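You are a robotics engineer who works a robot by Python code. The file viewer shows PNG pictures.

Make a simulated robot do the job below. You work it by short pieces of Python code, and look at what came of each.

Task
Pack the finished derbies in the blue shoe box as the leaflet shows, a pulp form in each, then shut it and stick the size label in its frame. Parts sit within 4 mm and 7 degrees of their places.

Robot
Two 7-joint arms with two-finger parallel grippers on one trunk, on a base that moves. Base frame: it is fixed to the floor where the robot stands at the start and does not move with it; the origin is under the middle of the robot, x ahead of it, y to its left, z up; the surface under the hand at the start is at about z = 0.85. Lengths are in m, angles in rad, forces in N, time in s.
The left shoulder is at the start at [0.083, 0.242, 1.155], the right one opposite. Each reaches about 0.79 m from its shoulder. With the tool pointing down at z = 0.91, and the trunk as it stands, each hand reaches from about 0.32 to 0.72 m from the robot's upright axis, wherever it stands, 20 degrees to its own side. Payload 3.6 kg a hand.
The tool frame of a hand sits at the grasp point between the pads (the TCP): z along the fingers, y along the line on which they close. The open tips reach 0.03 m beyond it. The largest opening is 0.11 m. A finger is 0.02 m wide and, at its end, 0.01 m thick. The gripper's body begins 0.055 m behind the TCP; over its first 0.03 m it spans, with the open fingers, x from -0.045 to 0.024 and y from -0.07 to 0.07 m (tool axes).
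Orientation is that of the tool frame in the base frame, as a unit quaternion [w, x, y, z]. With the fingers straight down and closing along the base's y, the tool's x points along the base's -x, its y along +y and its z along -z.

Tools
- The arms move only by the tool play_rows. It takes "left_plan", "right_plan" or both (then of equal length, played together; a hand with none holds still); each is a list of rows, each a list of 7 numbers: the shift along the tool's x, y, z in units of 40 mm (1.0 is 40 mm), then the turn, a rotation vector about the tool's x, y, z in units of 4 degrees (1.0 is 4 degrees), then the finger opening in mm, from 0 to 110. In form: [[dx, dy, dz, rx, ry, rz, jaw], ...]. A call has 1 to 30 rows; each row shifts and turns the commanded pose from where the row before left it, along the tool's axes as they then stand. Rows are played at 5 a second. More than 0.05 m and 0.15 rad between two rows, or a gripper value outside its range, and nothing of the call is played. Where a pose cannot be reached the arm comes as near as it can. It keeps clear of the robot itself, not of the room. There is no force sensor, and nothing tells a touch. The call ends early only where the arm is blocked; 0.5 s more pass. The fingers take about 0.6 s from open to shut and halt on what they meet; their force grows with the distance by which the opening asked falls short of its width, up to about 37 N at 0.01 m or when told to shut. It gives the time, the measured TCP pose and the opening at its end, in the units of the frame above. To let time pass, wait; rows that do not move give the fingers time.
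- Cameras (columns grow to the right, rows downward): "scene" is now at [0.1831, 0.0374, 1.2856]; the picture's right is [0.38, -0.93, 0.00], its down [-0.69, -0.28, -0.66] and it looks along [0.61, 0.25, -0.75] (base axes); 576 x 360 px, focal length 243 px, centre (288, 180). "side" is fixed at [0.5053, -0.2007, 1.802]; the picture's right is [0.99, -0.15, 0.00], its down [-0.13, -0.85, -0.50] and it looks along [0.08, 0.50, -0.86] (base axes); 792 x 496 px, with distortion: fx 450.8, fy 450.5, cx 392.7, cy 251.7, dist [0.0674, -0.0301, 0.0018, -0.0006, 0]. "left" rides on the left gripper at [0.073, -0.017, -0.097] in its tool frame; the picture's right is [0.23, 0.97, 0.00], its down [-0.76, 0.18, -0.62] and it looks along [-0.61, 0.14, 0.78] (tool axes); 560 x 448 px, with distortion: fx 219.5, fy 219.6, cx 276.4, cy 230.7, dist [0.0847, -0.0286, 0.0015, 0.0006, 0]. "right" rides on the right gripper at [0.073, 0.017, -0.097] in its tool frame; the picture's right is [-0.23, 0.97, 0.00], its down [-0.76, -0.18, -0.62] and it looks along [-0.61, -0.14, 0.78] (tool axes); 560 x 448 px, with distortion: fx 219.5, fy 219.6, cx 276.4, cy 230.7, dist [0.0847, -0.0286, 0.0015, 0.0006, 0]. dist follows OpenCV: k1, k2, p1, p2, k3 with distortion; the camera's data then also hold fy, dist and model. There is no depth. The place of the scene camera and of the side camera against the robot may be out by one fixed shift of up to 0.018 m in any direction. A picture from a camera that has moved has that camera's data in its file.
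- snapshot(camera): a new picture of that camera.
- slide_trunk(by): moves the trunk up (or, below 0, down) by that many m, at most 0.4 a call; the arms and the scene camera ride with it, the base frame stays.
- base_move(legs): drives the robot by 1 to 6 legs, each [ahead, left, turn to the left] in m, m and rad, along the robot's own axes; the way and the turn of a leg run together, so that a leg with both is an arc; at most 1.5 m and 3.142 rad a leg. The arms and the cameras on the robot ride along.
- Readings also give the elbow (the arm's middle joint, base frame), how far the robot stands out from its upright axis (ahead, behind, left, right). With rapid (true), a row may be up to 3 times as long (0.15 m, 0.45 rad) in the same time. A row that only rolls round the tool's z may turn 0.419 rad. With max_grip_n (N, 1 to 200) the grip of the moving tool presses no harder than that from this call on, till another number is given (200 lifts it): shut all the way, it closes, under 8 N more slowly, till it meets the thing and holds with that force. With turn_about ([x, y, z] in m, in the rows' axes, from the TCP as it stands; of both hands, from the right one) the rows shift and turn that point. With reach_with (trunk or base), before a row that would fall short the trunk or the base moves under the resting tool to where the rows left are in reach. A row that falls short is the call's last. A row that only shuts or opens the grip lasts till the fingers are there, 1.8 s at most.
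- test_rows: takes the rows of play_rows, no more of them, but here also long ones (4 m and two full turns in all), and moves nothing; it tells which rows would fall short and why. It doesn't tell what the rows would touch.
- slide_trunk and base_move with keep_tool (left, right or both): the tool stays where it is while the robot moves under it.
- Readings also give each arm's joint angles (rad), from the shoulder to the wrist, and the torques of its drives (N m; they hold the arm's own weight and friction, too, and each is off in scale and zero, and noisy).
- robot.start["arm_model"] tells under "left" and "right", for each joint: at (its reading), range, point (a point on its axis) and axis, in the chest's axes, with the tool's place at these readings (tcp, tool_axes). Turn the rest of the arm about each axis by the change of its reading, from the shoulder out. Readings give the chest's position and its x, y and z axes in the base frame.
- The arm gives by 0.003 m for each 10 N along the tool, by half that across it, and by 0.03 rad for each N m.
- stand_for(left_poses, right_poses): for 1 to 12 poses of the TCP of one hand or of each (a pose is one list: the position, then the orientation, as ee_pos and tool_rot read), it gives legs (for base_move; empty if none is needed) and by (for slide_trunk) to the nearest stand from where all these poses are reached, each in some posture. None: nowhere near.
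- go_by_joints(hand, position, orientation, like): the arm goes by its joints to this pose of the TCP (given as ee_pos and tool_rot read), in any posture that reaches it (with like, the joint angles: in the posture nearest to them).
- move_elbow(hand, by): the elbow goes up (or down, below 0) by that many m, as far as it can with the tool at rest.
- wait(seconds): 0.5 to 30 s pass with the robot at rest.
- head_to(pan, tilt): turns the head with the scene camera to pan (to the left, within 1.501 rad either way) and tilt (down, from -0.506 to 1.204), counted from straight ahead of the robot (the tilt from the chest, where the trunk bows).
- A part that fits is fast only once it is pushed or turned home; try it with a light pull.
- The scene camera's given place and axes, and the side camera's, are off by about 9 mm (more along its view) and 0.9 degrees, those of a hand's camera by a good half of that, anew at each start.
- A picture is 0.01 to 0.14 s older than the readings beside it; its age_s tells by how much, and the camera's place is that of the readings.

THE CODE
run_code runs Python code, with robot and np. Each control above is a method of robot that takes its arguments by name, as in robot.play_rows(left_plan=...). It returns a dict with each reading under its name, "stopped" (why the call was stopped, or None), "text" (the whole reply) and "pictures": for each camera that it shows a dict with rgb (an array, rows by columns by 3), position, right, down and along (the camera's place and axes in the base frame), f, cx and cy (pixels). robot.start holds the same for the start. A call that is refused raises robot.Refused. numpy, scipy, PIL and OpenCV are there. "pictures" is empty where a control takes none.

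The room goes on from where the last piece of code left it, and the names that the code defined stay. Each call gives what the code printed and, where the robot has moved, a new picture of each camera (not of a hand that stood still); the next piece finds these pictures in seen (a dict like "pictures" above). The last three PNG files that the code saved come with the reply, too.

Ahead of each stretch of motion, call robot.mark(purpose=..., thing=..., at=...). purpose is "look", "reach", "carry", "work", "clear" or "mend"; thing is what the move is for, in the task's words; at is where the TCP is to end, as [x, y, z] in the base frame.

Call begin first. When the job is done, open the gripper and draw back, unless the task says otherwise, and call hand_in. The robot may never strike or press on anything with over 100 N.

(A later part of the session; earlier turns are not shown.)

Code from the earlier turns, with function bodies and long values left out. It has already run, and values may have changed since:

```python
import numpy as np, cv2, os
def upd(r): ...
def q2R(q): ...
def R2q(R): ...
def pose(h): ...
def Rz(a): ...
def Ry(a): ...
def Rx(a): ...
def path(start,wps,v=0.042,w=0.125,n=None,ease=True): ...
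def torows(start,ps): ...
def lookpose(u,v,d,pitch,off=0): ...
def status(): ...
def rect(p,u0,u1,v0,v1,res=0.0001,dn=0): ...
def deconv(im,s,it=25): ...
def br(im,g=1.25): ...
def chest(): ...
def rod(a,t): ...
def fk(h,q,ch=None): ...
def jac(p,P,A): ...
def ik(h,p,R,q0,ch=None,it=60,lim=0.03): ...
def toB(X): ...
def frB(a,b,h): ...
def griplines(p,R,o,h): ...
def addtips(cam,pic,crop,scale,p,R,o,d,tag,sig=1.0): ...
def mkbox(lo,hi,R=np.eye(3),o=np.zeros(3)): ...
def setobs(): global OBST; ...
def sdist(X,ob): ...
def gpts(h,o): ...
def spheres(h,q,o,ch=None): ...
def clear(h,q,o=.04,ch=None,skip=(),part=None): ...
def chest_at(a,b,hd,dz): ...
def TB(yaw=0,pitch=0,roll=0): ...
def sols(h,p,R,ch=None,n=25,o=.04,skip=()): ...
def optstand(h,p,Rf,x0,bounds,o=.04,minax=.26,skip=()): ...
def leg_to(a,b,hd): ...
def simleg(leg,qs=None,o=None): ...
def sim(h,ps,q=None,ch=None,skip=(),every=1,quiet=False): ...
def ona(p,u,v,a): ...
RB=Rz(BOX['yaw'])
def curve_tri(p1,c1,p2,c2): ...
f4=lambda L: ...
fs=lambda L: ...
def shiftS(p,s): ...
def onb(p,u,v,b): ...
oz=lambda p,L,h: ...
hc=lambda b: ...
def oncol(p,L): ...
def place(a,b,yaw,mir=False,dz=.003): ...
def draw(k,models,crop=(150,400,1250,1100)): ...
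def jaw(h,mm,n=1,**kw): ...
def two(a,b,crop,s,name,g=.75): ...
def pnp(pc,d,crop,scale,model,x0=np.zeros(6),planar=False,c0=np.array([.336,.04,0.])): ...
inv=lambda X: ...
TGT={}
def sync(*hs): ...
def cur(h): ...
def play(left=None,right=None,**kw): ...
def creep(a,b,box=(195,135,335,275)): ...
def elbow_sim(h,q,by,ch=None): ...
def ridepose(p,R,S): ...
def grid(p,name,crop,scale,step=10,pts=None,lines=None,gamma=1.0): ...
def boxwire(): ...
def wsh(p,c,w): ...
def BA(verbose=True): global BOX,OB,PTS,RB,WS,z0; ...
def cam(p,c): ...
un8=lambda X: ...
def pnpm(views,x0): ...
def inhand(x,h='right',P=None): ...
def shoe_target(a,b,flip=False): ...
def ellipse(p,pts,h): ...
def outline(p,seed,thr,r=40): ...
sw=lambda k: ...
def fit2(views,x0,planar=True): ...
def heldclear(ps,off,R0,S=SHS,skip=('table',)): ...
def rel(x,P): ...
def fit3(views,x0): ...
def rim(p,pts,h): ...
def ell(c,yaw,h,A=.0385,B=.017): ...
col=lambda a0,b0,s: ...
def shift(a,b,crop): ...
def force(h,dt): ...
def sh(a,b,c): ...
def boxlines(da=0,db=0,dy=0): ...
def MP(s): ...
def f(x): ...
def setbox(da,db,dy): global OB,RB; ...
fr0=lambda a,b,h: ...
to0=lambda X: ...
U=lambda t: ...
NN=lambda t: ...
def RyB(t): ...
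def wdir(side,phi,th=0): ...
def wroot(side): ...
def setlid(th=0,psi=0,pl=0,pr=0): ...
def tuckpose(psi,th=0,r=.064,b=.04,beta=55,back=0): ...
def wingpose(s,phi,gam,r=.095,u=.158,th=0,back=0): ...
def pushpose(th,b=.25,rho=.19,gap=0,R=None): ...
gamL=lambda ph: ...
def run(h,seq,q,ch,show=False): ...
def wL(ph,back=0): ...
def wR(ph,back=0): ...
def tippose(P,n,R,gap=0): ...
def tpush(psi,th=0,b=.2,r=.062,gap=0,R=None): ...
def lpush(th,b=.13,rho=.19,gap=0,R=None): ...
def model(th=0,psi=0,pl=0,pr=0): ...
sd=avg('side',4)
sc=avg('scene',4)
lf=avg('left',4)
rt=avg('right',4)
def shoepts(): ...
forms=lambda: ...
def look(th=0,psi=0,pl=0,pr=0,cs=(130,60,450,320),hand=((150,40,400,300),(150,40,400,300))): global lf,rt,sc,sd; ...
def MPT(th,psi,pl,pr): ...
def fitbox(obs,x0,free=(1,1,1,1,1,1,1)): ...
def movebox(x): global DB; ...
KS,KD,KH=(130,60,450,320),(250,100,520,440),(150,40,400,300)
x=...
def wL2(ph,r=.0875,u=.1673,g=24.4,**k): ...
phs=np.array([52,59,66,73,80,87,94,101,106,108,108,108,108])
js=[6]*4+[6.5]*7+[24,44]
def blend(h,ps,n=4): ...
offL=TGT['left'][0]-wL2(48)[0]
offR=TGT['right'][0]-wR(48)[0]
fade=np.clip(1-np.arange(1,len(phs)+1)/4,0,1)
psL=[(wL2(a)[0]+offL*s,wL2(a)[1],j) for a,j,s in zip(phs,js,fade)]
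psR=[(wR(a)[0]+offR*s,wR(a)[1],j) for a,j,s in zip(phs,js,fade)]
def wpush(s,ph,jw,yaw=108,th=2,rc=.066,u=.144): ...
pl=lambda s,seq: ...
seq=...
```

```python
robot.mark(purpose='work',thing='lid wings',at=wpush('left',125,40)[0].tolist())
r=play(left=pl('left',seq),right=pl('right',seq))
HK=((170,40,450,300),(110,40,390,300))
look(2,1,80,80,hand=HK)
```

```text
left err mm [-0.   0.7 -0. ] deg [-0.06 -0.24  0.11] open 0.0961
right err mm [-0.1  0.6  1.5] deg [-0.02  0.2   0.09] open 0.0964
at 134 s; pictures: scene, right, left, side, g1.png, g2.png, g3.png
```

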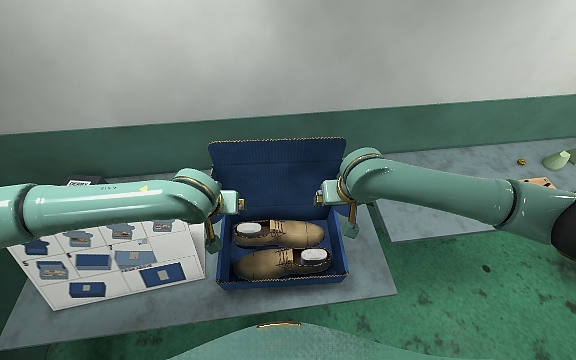

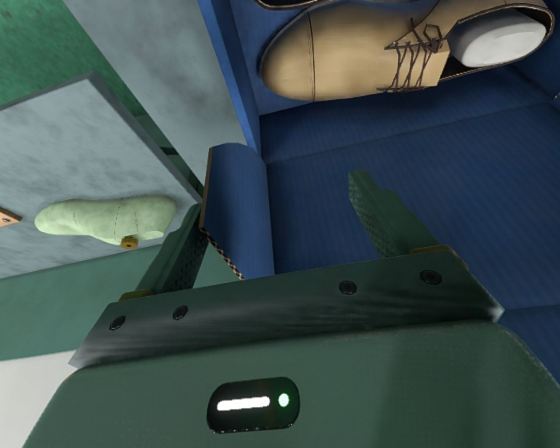

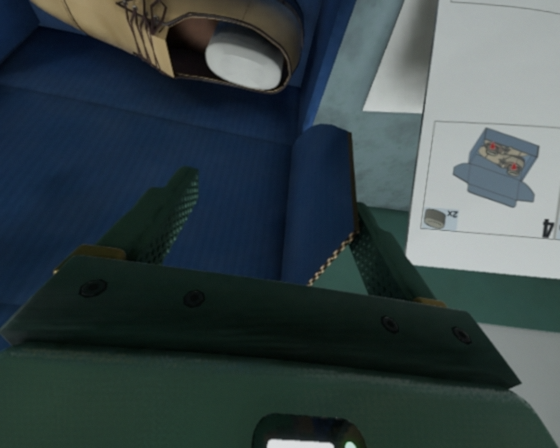

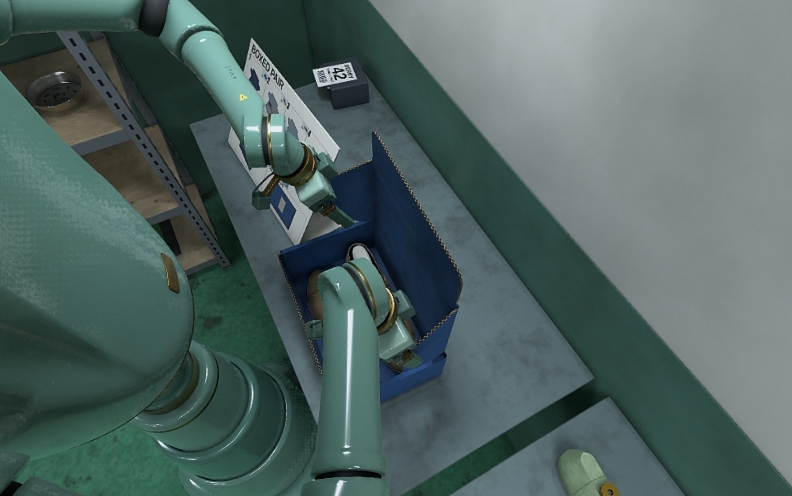

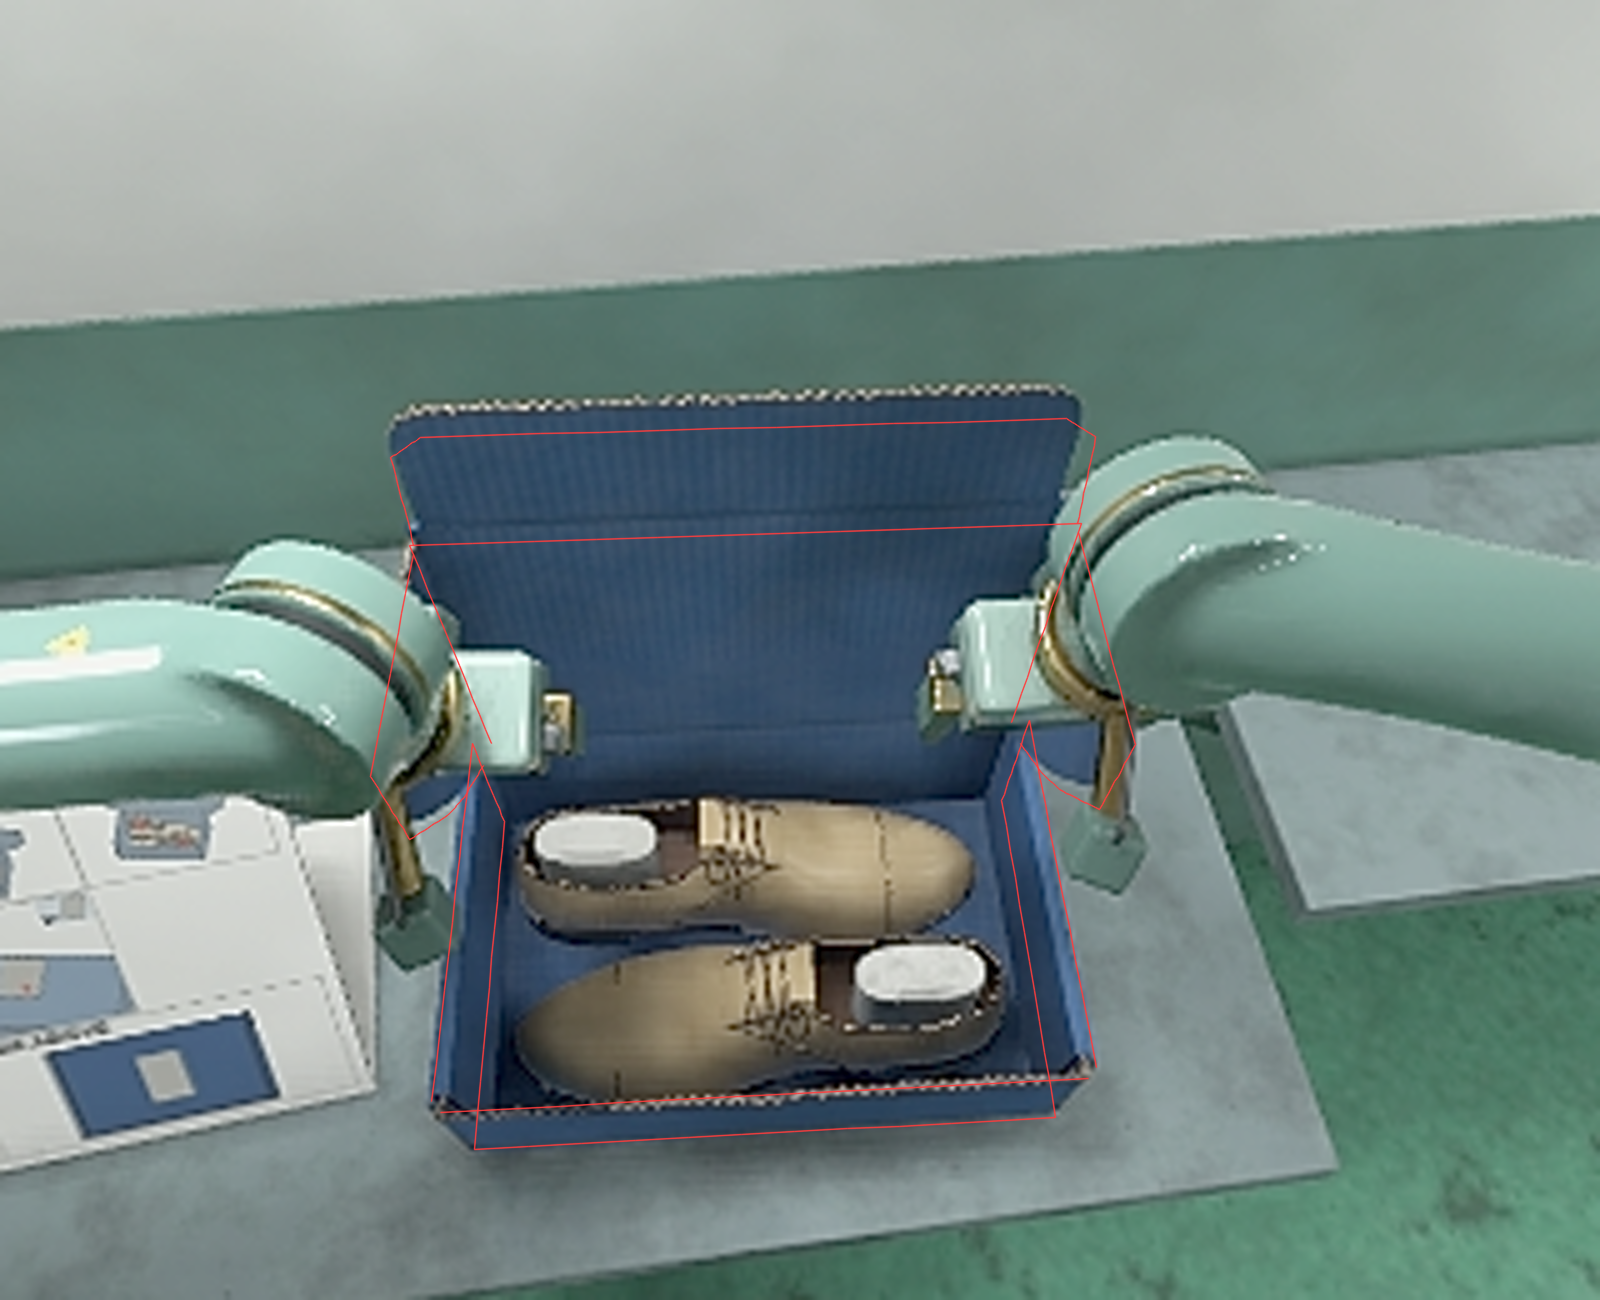

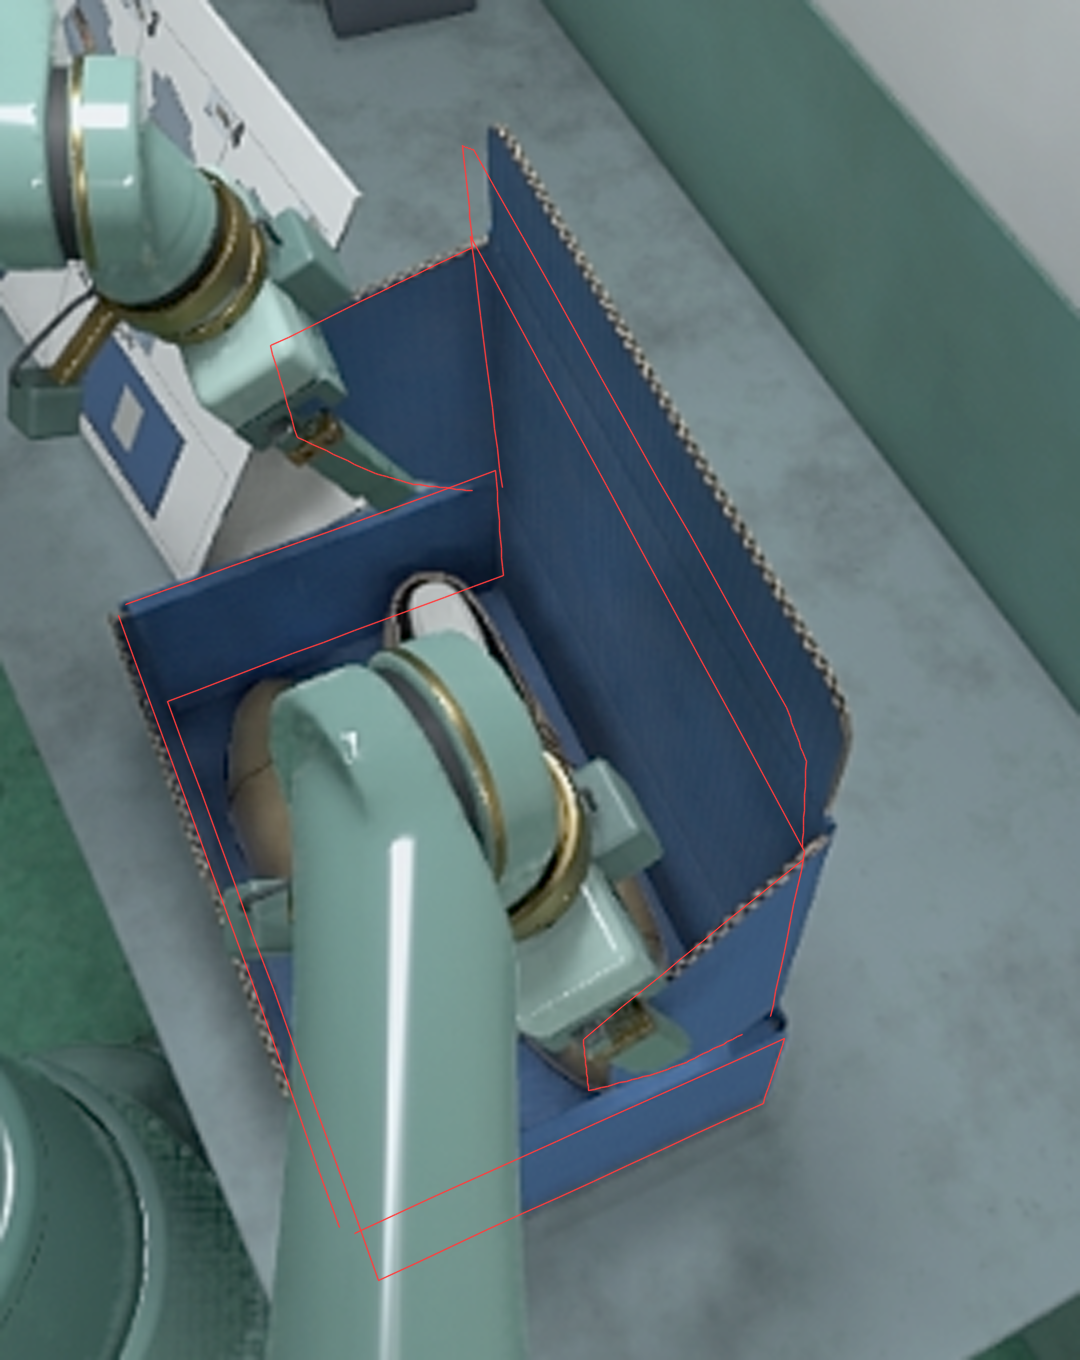

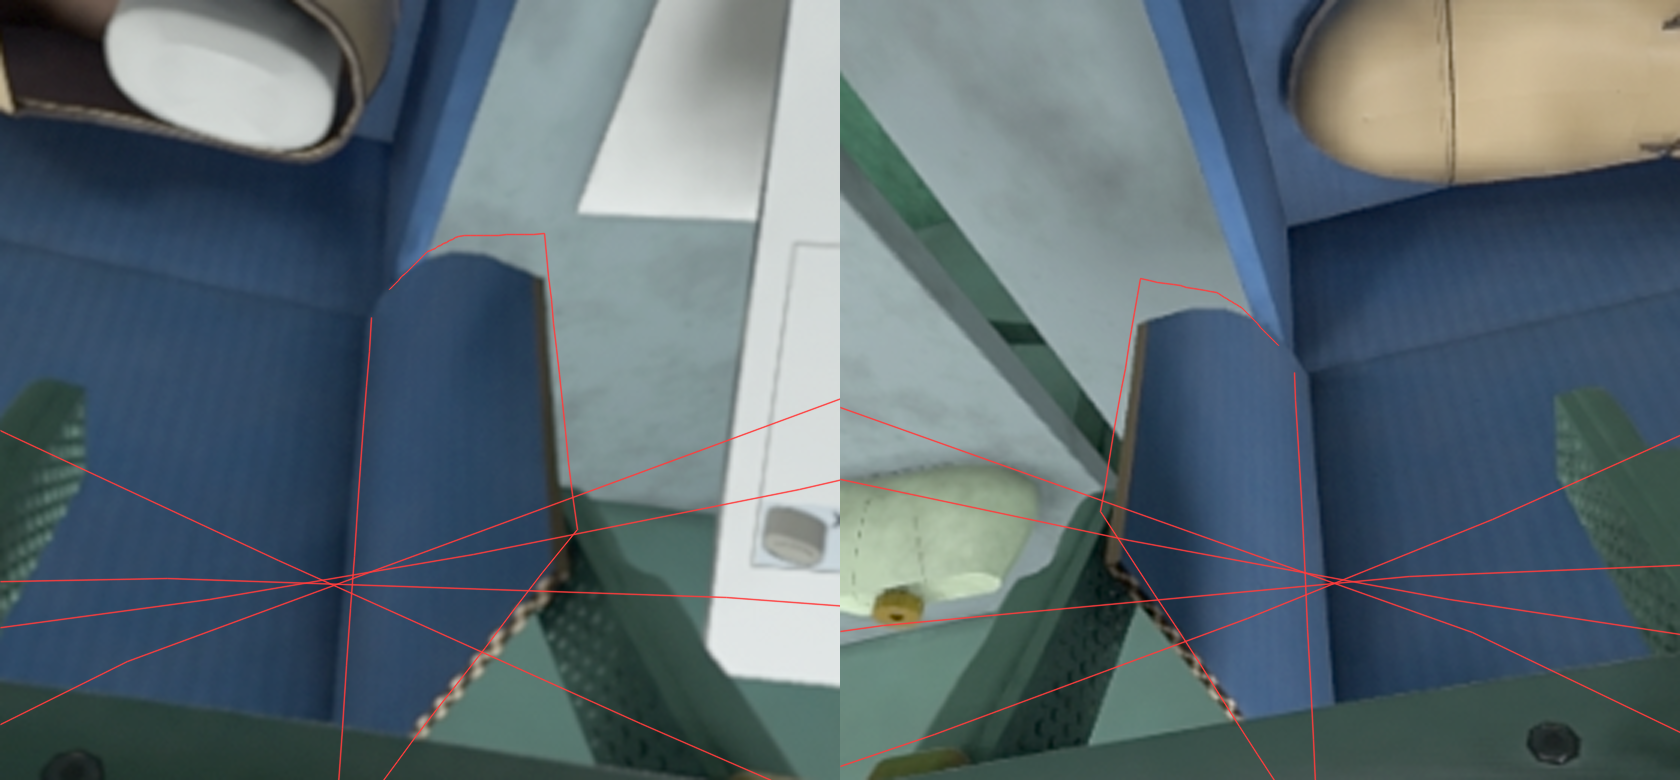

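```python
x=fitbox([(cam(lf,'left'),HK[0],3,[('wLb',540,278),('wLt',565,578),(('hL','hR'),200,283),(('cL','hL'),340,600)]),
 (cam(rt,'right'),HK[1],3,[('wRb',1141-840,325),('wRt',1113-840,570),(('hL','hR'),1500-840,332),(('cR','hR'),1327-840,600)]),
 (cam(sd,'side'),KD,4,[(('tL','tR'),640,365),(('tL','tR'),800,640),('wRr',826,840),('BRb',764,1104),(('fwL','fwR'),230,935)]),
 (cam(sc,'scene'),KS,5,[('FLb',478,1150),('FRb',1058,1117),(('cL','cR'),750,513),(('tL','tR'),700,400)])],[0,0,0,-1,0,80,80])
TH=x[3]
RT=TB(20)
hold=wingpose('left',84,32,r=.102,u=.152,th=TH)
p,R,j=cur('right')
psR=path((p,R,j),[(p-R[:,2]*.075,R@Rz(0),80),(frB(.125,.11,.43),TB(12,8),30),(frB(.19,.19,.458),RT,0),(tpush(0,TH,.22,.064,.012,RT)[0]+[0,0,.03],RT,0),(*tpush(0,TH,.22,.064,.006,RT),0)])
psL=path(cur('left'),[(*hold,20)],n=6)+[(*hold,j) for j in(10,5,0)]
psL+= [psL[-1]]*(len(psR)-len(psL))
setlid(TH,0,x[5],x[6]);qr=sim('right',psR);ql=sim('left',psL,skip=('wingL','wingL2'),quiet=True)
def armgap(ql,qr,ol=.003,orr=0):
    A,ra,_=spheres('left',ql,ol);B,rb,_=spheres('right',qr,orr);return (np.linalg.norm(A[:,None]-B[None],axis=2)-ra[:,None]-rb[None]).min().round(3)
for a in(30,60,90,110,130):
    q,e=ik('right',*tpush(a,TH,.22,.056,0,RT),qr);setlid(TH,a,84,80);print(a,toB(tpush(a,TH,.22,.056,0,RT)[0]).round(3),'gap',armgap(ql,q),'L',clear('left',ql,.003,skip=('wingL','wingL2')),'R',clear('right',q,0,skip=('tuck',)))
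```

```text
da,db,dyaw,th,psi,pl,pr [ 1.1  0.6  0.4 -0.9  0.9 79.4 78.2] res [ 0.9 -0.6 -0.6  0.9 -0.3 -3.6  0.1 -0.3 -0.2 -0.2 -0.1  4.3 -0.1  0.3  1.1  0.8  0.3 -1.3  1.6 -0.8 -0.3 -0.6 -0.8 -0.4 -0.5]
0 [0.12  0.032 0.299] [ 0.86  0.7  -1.37  1.95  1.19 -1.68  1.72] e0.000 clr 0.006 wingR 11 elb [-0.06 -0.23  0.51]
1 [0.107 0.032 0.336] [ 0.91  0.73 -1.36  2.08  1.3  -1.8   1.82] e0.000 clr 0.026 wingR 11 elb [-0.06 -0.24  0.53]
2 [0.106 0.039 0.374] [ 1.01  0.72 -1.34  2.11  1.48 -1.9   1.85] e0.000 clr 0.061 wingR2 10 elb [-0.04 -0.24  0.55]
3 [0.113 0.066 0.402] [ 1.11  0.63 -1.34  2.05  1.66 -1.98  1.86] e0.000 clr 0.084 tuck 10 elb [-0.02 -0.21  0.56]
4 [0.122 0.098 0.423] [ 1.2   0.52 -1.35  1.95  1.81 -2.04  1.85] e0.000 clr 0.077 tuck 10 elb [ 0.01 -0.18  0.58]
5 [0.134 0.131 0.44 ] [ 1.26  0.39 -1.35  1.81  1.92 -2.08  1.81] e0.000 clr 0.067 tuck 10 elb [ 0.03 -0.15  0.59]
6 [0.157 0.16  0.452] [ 1.31  0.27 -1.34  1.61  1.99 -2.11  1.71] e0.000 clr 0.051 tuck 10 elb [ 0.04 -0.11  0.6 ]
7 [0.186 0.187 0.458] [ 1.34  0.13 -1.31  1.35  2.02 -2.14  1.57] e0.000 clr 0.034 tuck 10 elb [ 0.05 -0.07  0.61]
8 [0.22  0.205 0.456] [ 1.34 -0.   -1.27  1.08  1.96 -2.13  1.4 ] e0.000 clr 0.023 tuck 11 elb [ 0.05 -0.02  0.61]
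9 [0.244 0.215 0.437] [ 1.33 -0.11 -1.25  0.84  1.84 -2.04  1.23] e0.000 clr 0.014 tuck 23 elb [0.04 0.01 0.61]
10 [0.238 0.215 0.418] [ 1.3  -0.1  -1.26  0.87  1.81 -2.01  1.22] e0.000 clr 0.007 tuck 23 elb [0.04 0.   0.6 ]
worst (np.float64(0.005642089222537164), 'wingR', 11)
worst (np.float64(0.0725338469637088), 'lid', 10)
30 [0.204 0.215 0.404] gap 0.126 L (np.float64(0.07167391406520415), 'tuck', 52) R (np.float64(0.05008764342681314), 'lid', 10)
60 [0.182 0.217 0.384] gap 0.107 L (np.float64(0.032716349986230166), 'tuck', 52) R (np.float64(0.03987799071485586), 'lid', 10)
90 [0.162 0.22  0.356] gap 0.088 L (np.float64(0.0240034306403304), 'tuck', 52) R (np.float64(0.04289297463954482), 'lid', 10)
110 [0.153 0.222 0.338] gap 0.071 L (np.float64(0.027926244923072274), 'tuck', 6) R (np.float64(0.05091950609345648), 'lid', 6)
130 [0.16  0.224 0.32 ] gap 0.065 L (np.float64(0.029776188015481802), 'tuck', 8) R (np.float64(0.040567046979359034), 'lid', 6)
at 134 s; pictures: none, as the robot has not moved
```

```python
print(robot.test_rows(left_plan=torows(cur('left'),psL),right_plan=torows(cur('right'),psR))['text'][:200])
robot.mark(purpose='reach',thing='tuck flap',at=psR[-1][0].tolist())
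r=play(left=psL,right=psR);status()
look(TH,0,84,78,hand=((170,40,450,300),(110,40,390,300)))
```

```text
every row is in reach
left err mm [ 1.   1.4 -0. ] deg [-0.   -0.21 -0.25] open 0.0029
right err mm [-1.4  1.5  0.5] deg [-0.14  0.08 -0.14] open 0.0
left [0.4643 0.3604 1.1188] open 0.0029 q [ 0.92  0.77 -1.66  2.    0.72 -1.38  1.82] elbow [0.2179, 0.5779, 1.3767]
right [0.6168 0.2586 1.2691] open 0.0 q [ 1.3  -0.1  -1.26  0.87  1.81 -2.01  1.23] elbow [0.4811, 0.0042, 1.4522]
t 136.6 base [0.1225, 0.0978, 0.257] trunk [-0.642, 0.121] chest [0.1266, 0.1009, 1.5282] [0.9675, 0.2528, -0.0039]
at 137 s; pictures: scene, right, left, side, g1.png, g2.png, g3.png
```

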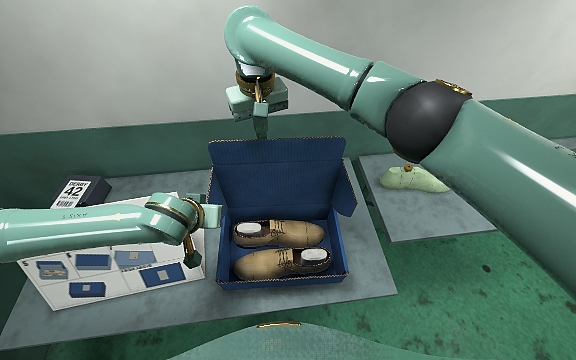

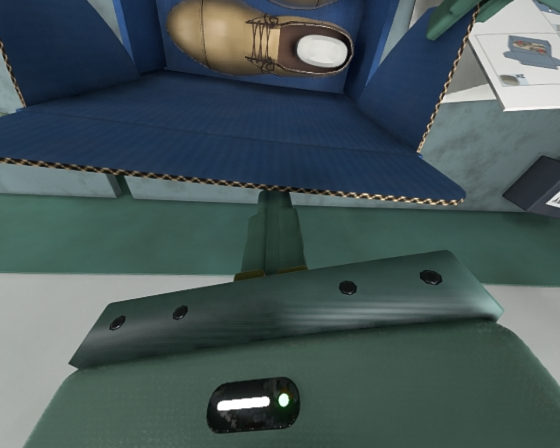

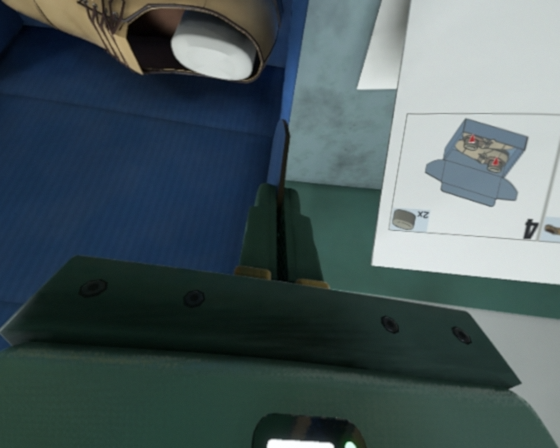

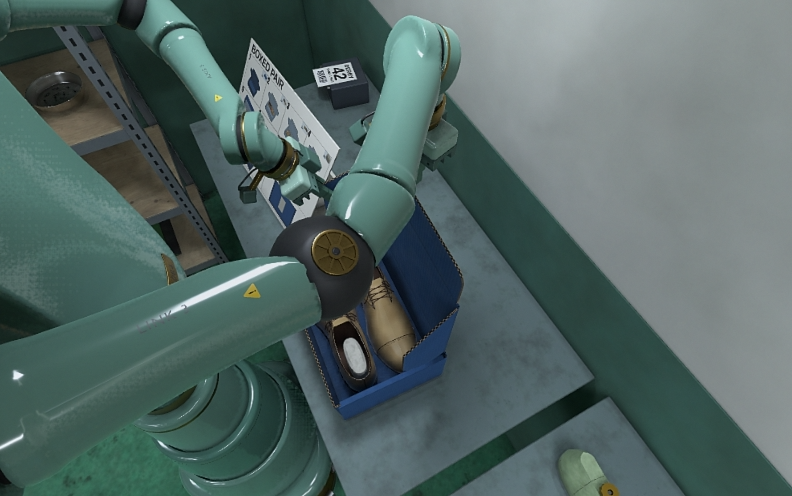

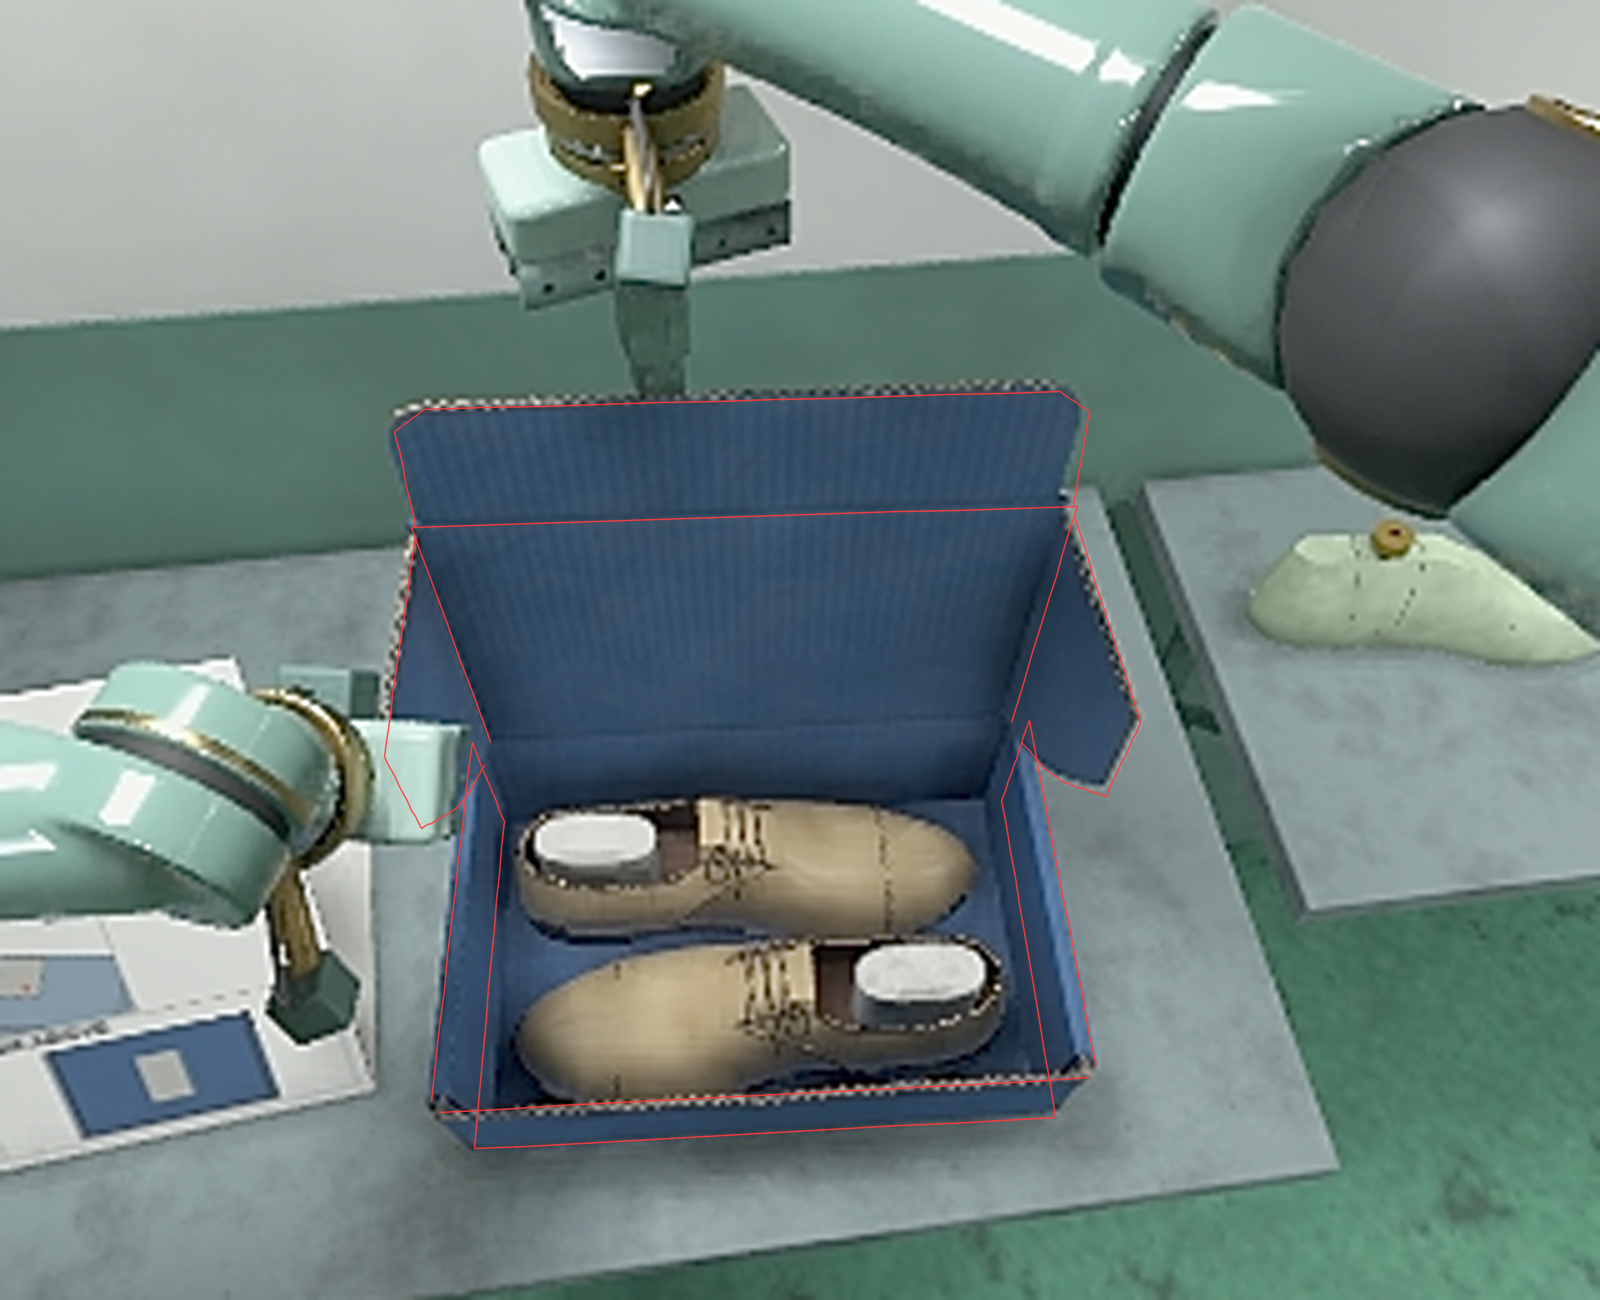

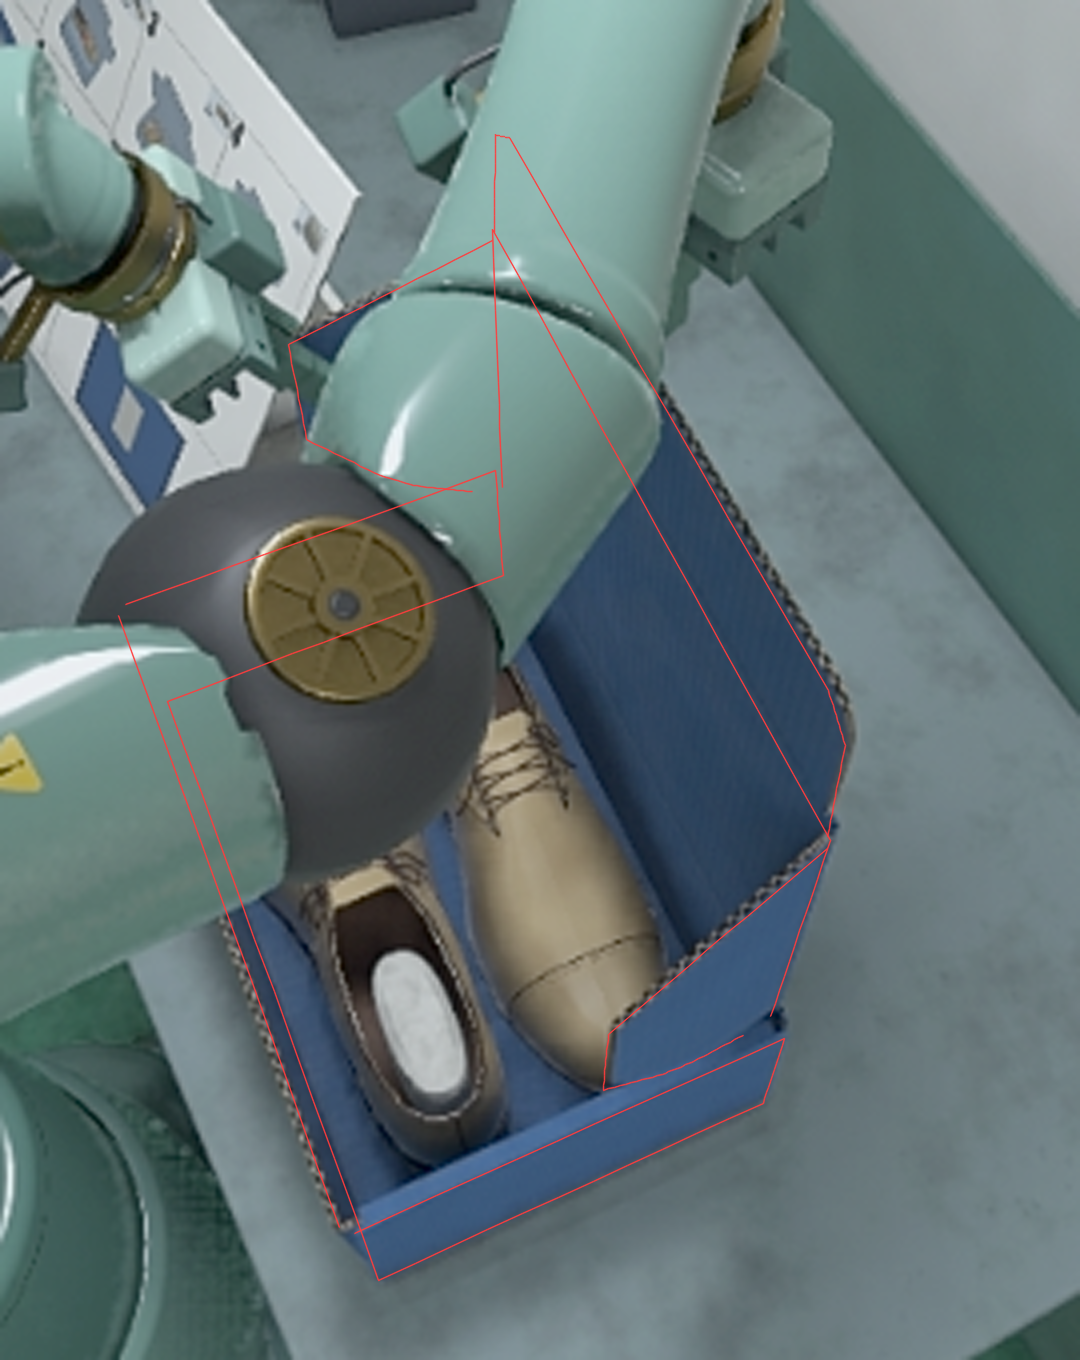

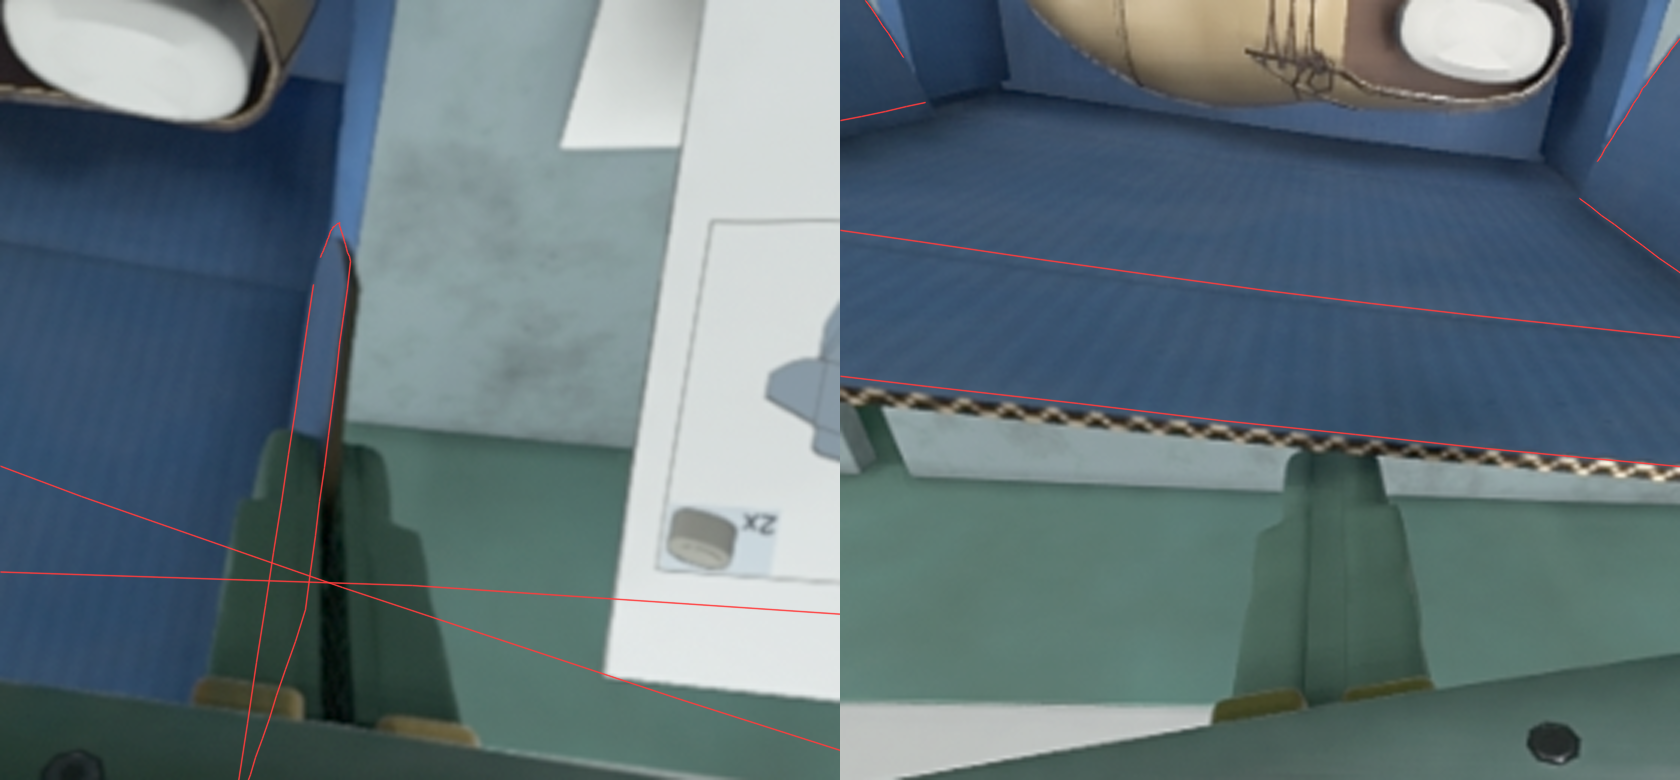

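```python
TH=-1.2
rr=lambda a:float(np.interp(a,[0,60],[.064,.057]))
ps=[(*tpush(a,TH,.22,rr(a),0,RT),0) for a in(4,14,26,38,50,62,70)]
robot.mark(purpose='work',thing='tuck flap',at=tpush(130,TH,.22,.057,0,RT)[0].tolist())
r=play(right=ps);print(toB(pose('left')[0]).round(4))
look(TH,70,84,78,hand=((100,40,450,300),(110,0,390,260)))
```

```text
right err mm [ 1.6 -0.3  3.1] deg [-0.22 -0.07 -0.14] open 0.0
[0.1165 0.3538 0.2683]
at 138 s; pictures: scene, right, side, g1.png, g2.png, g3.png
```

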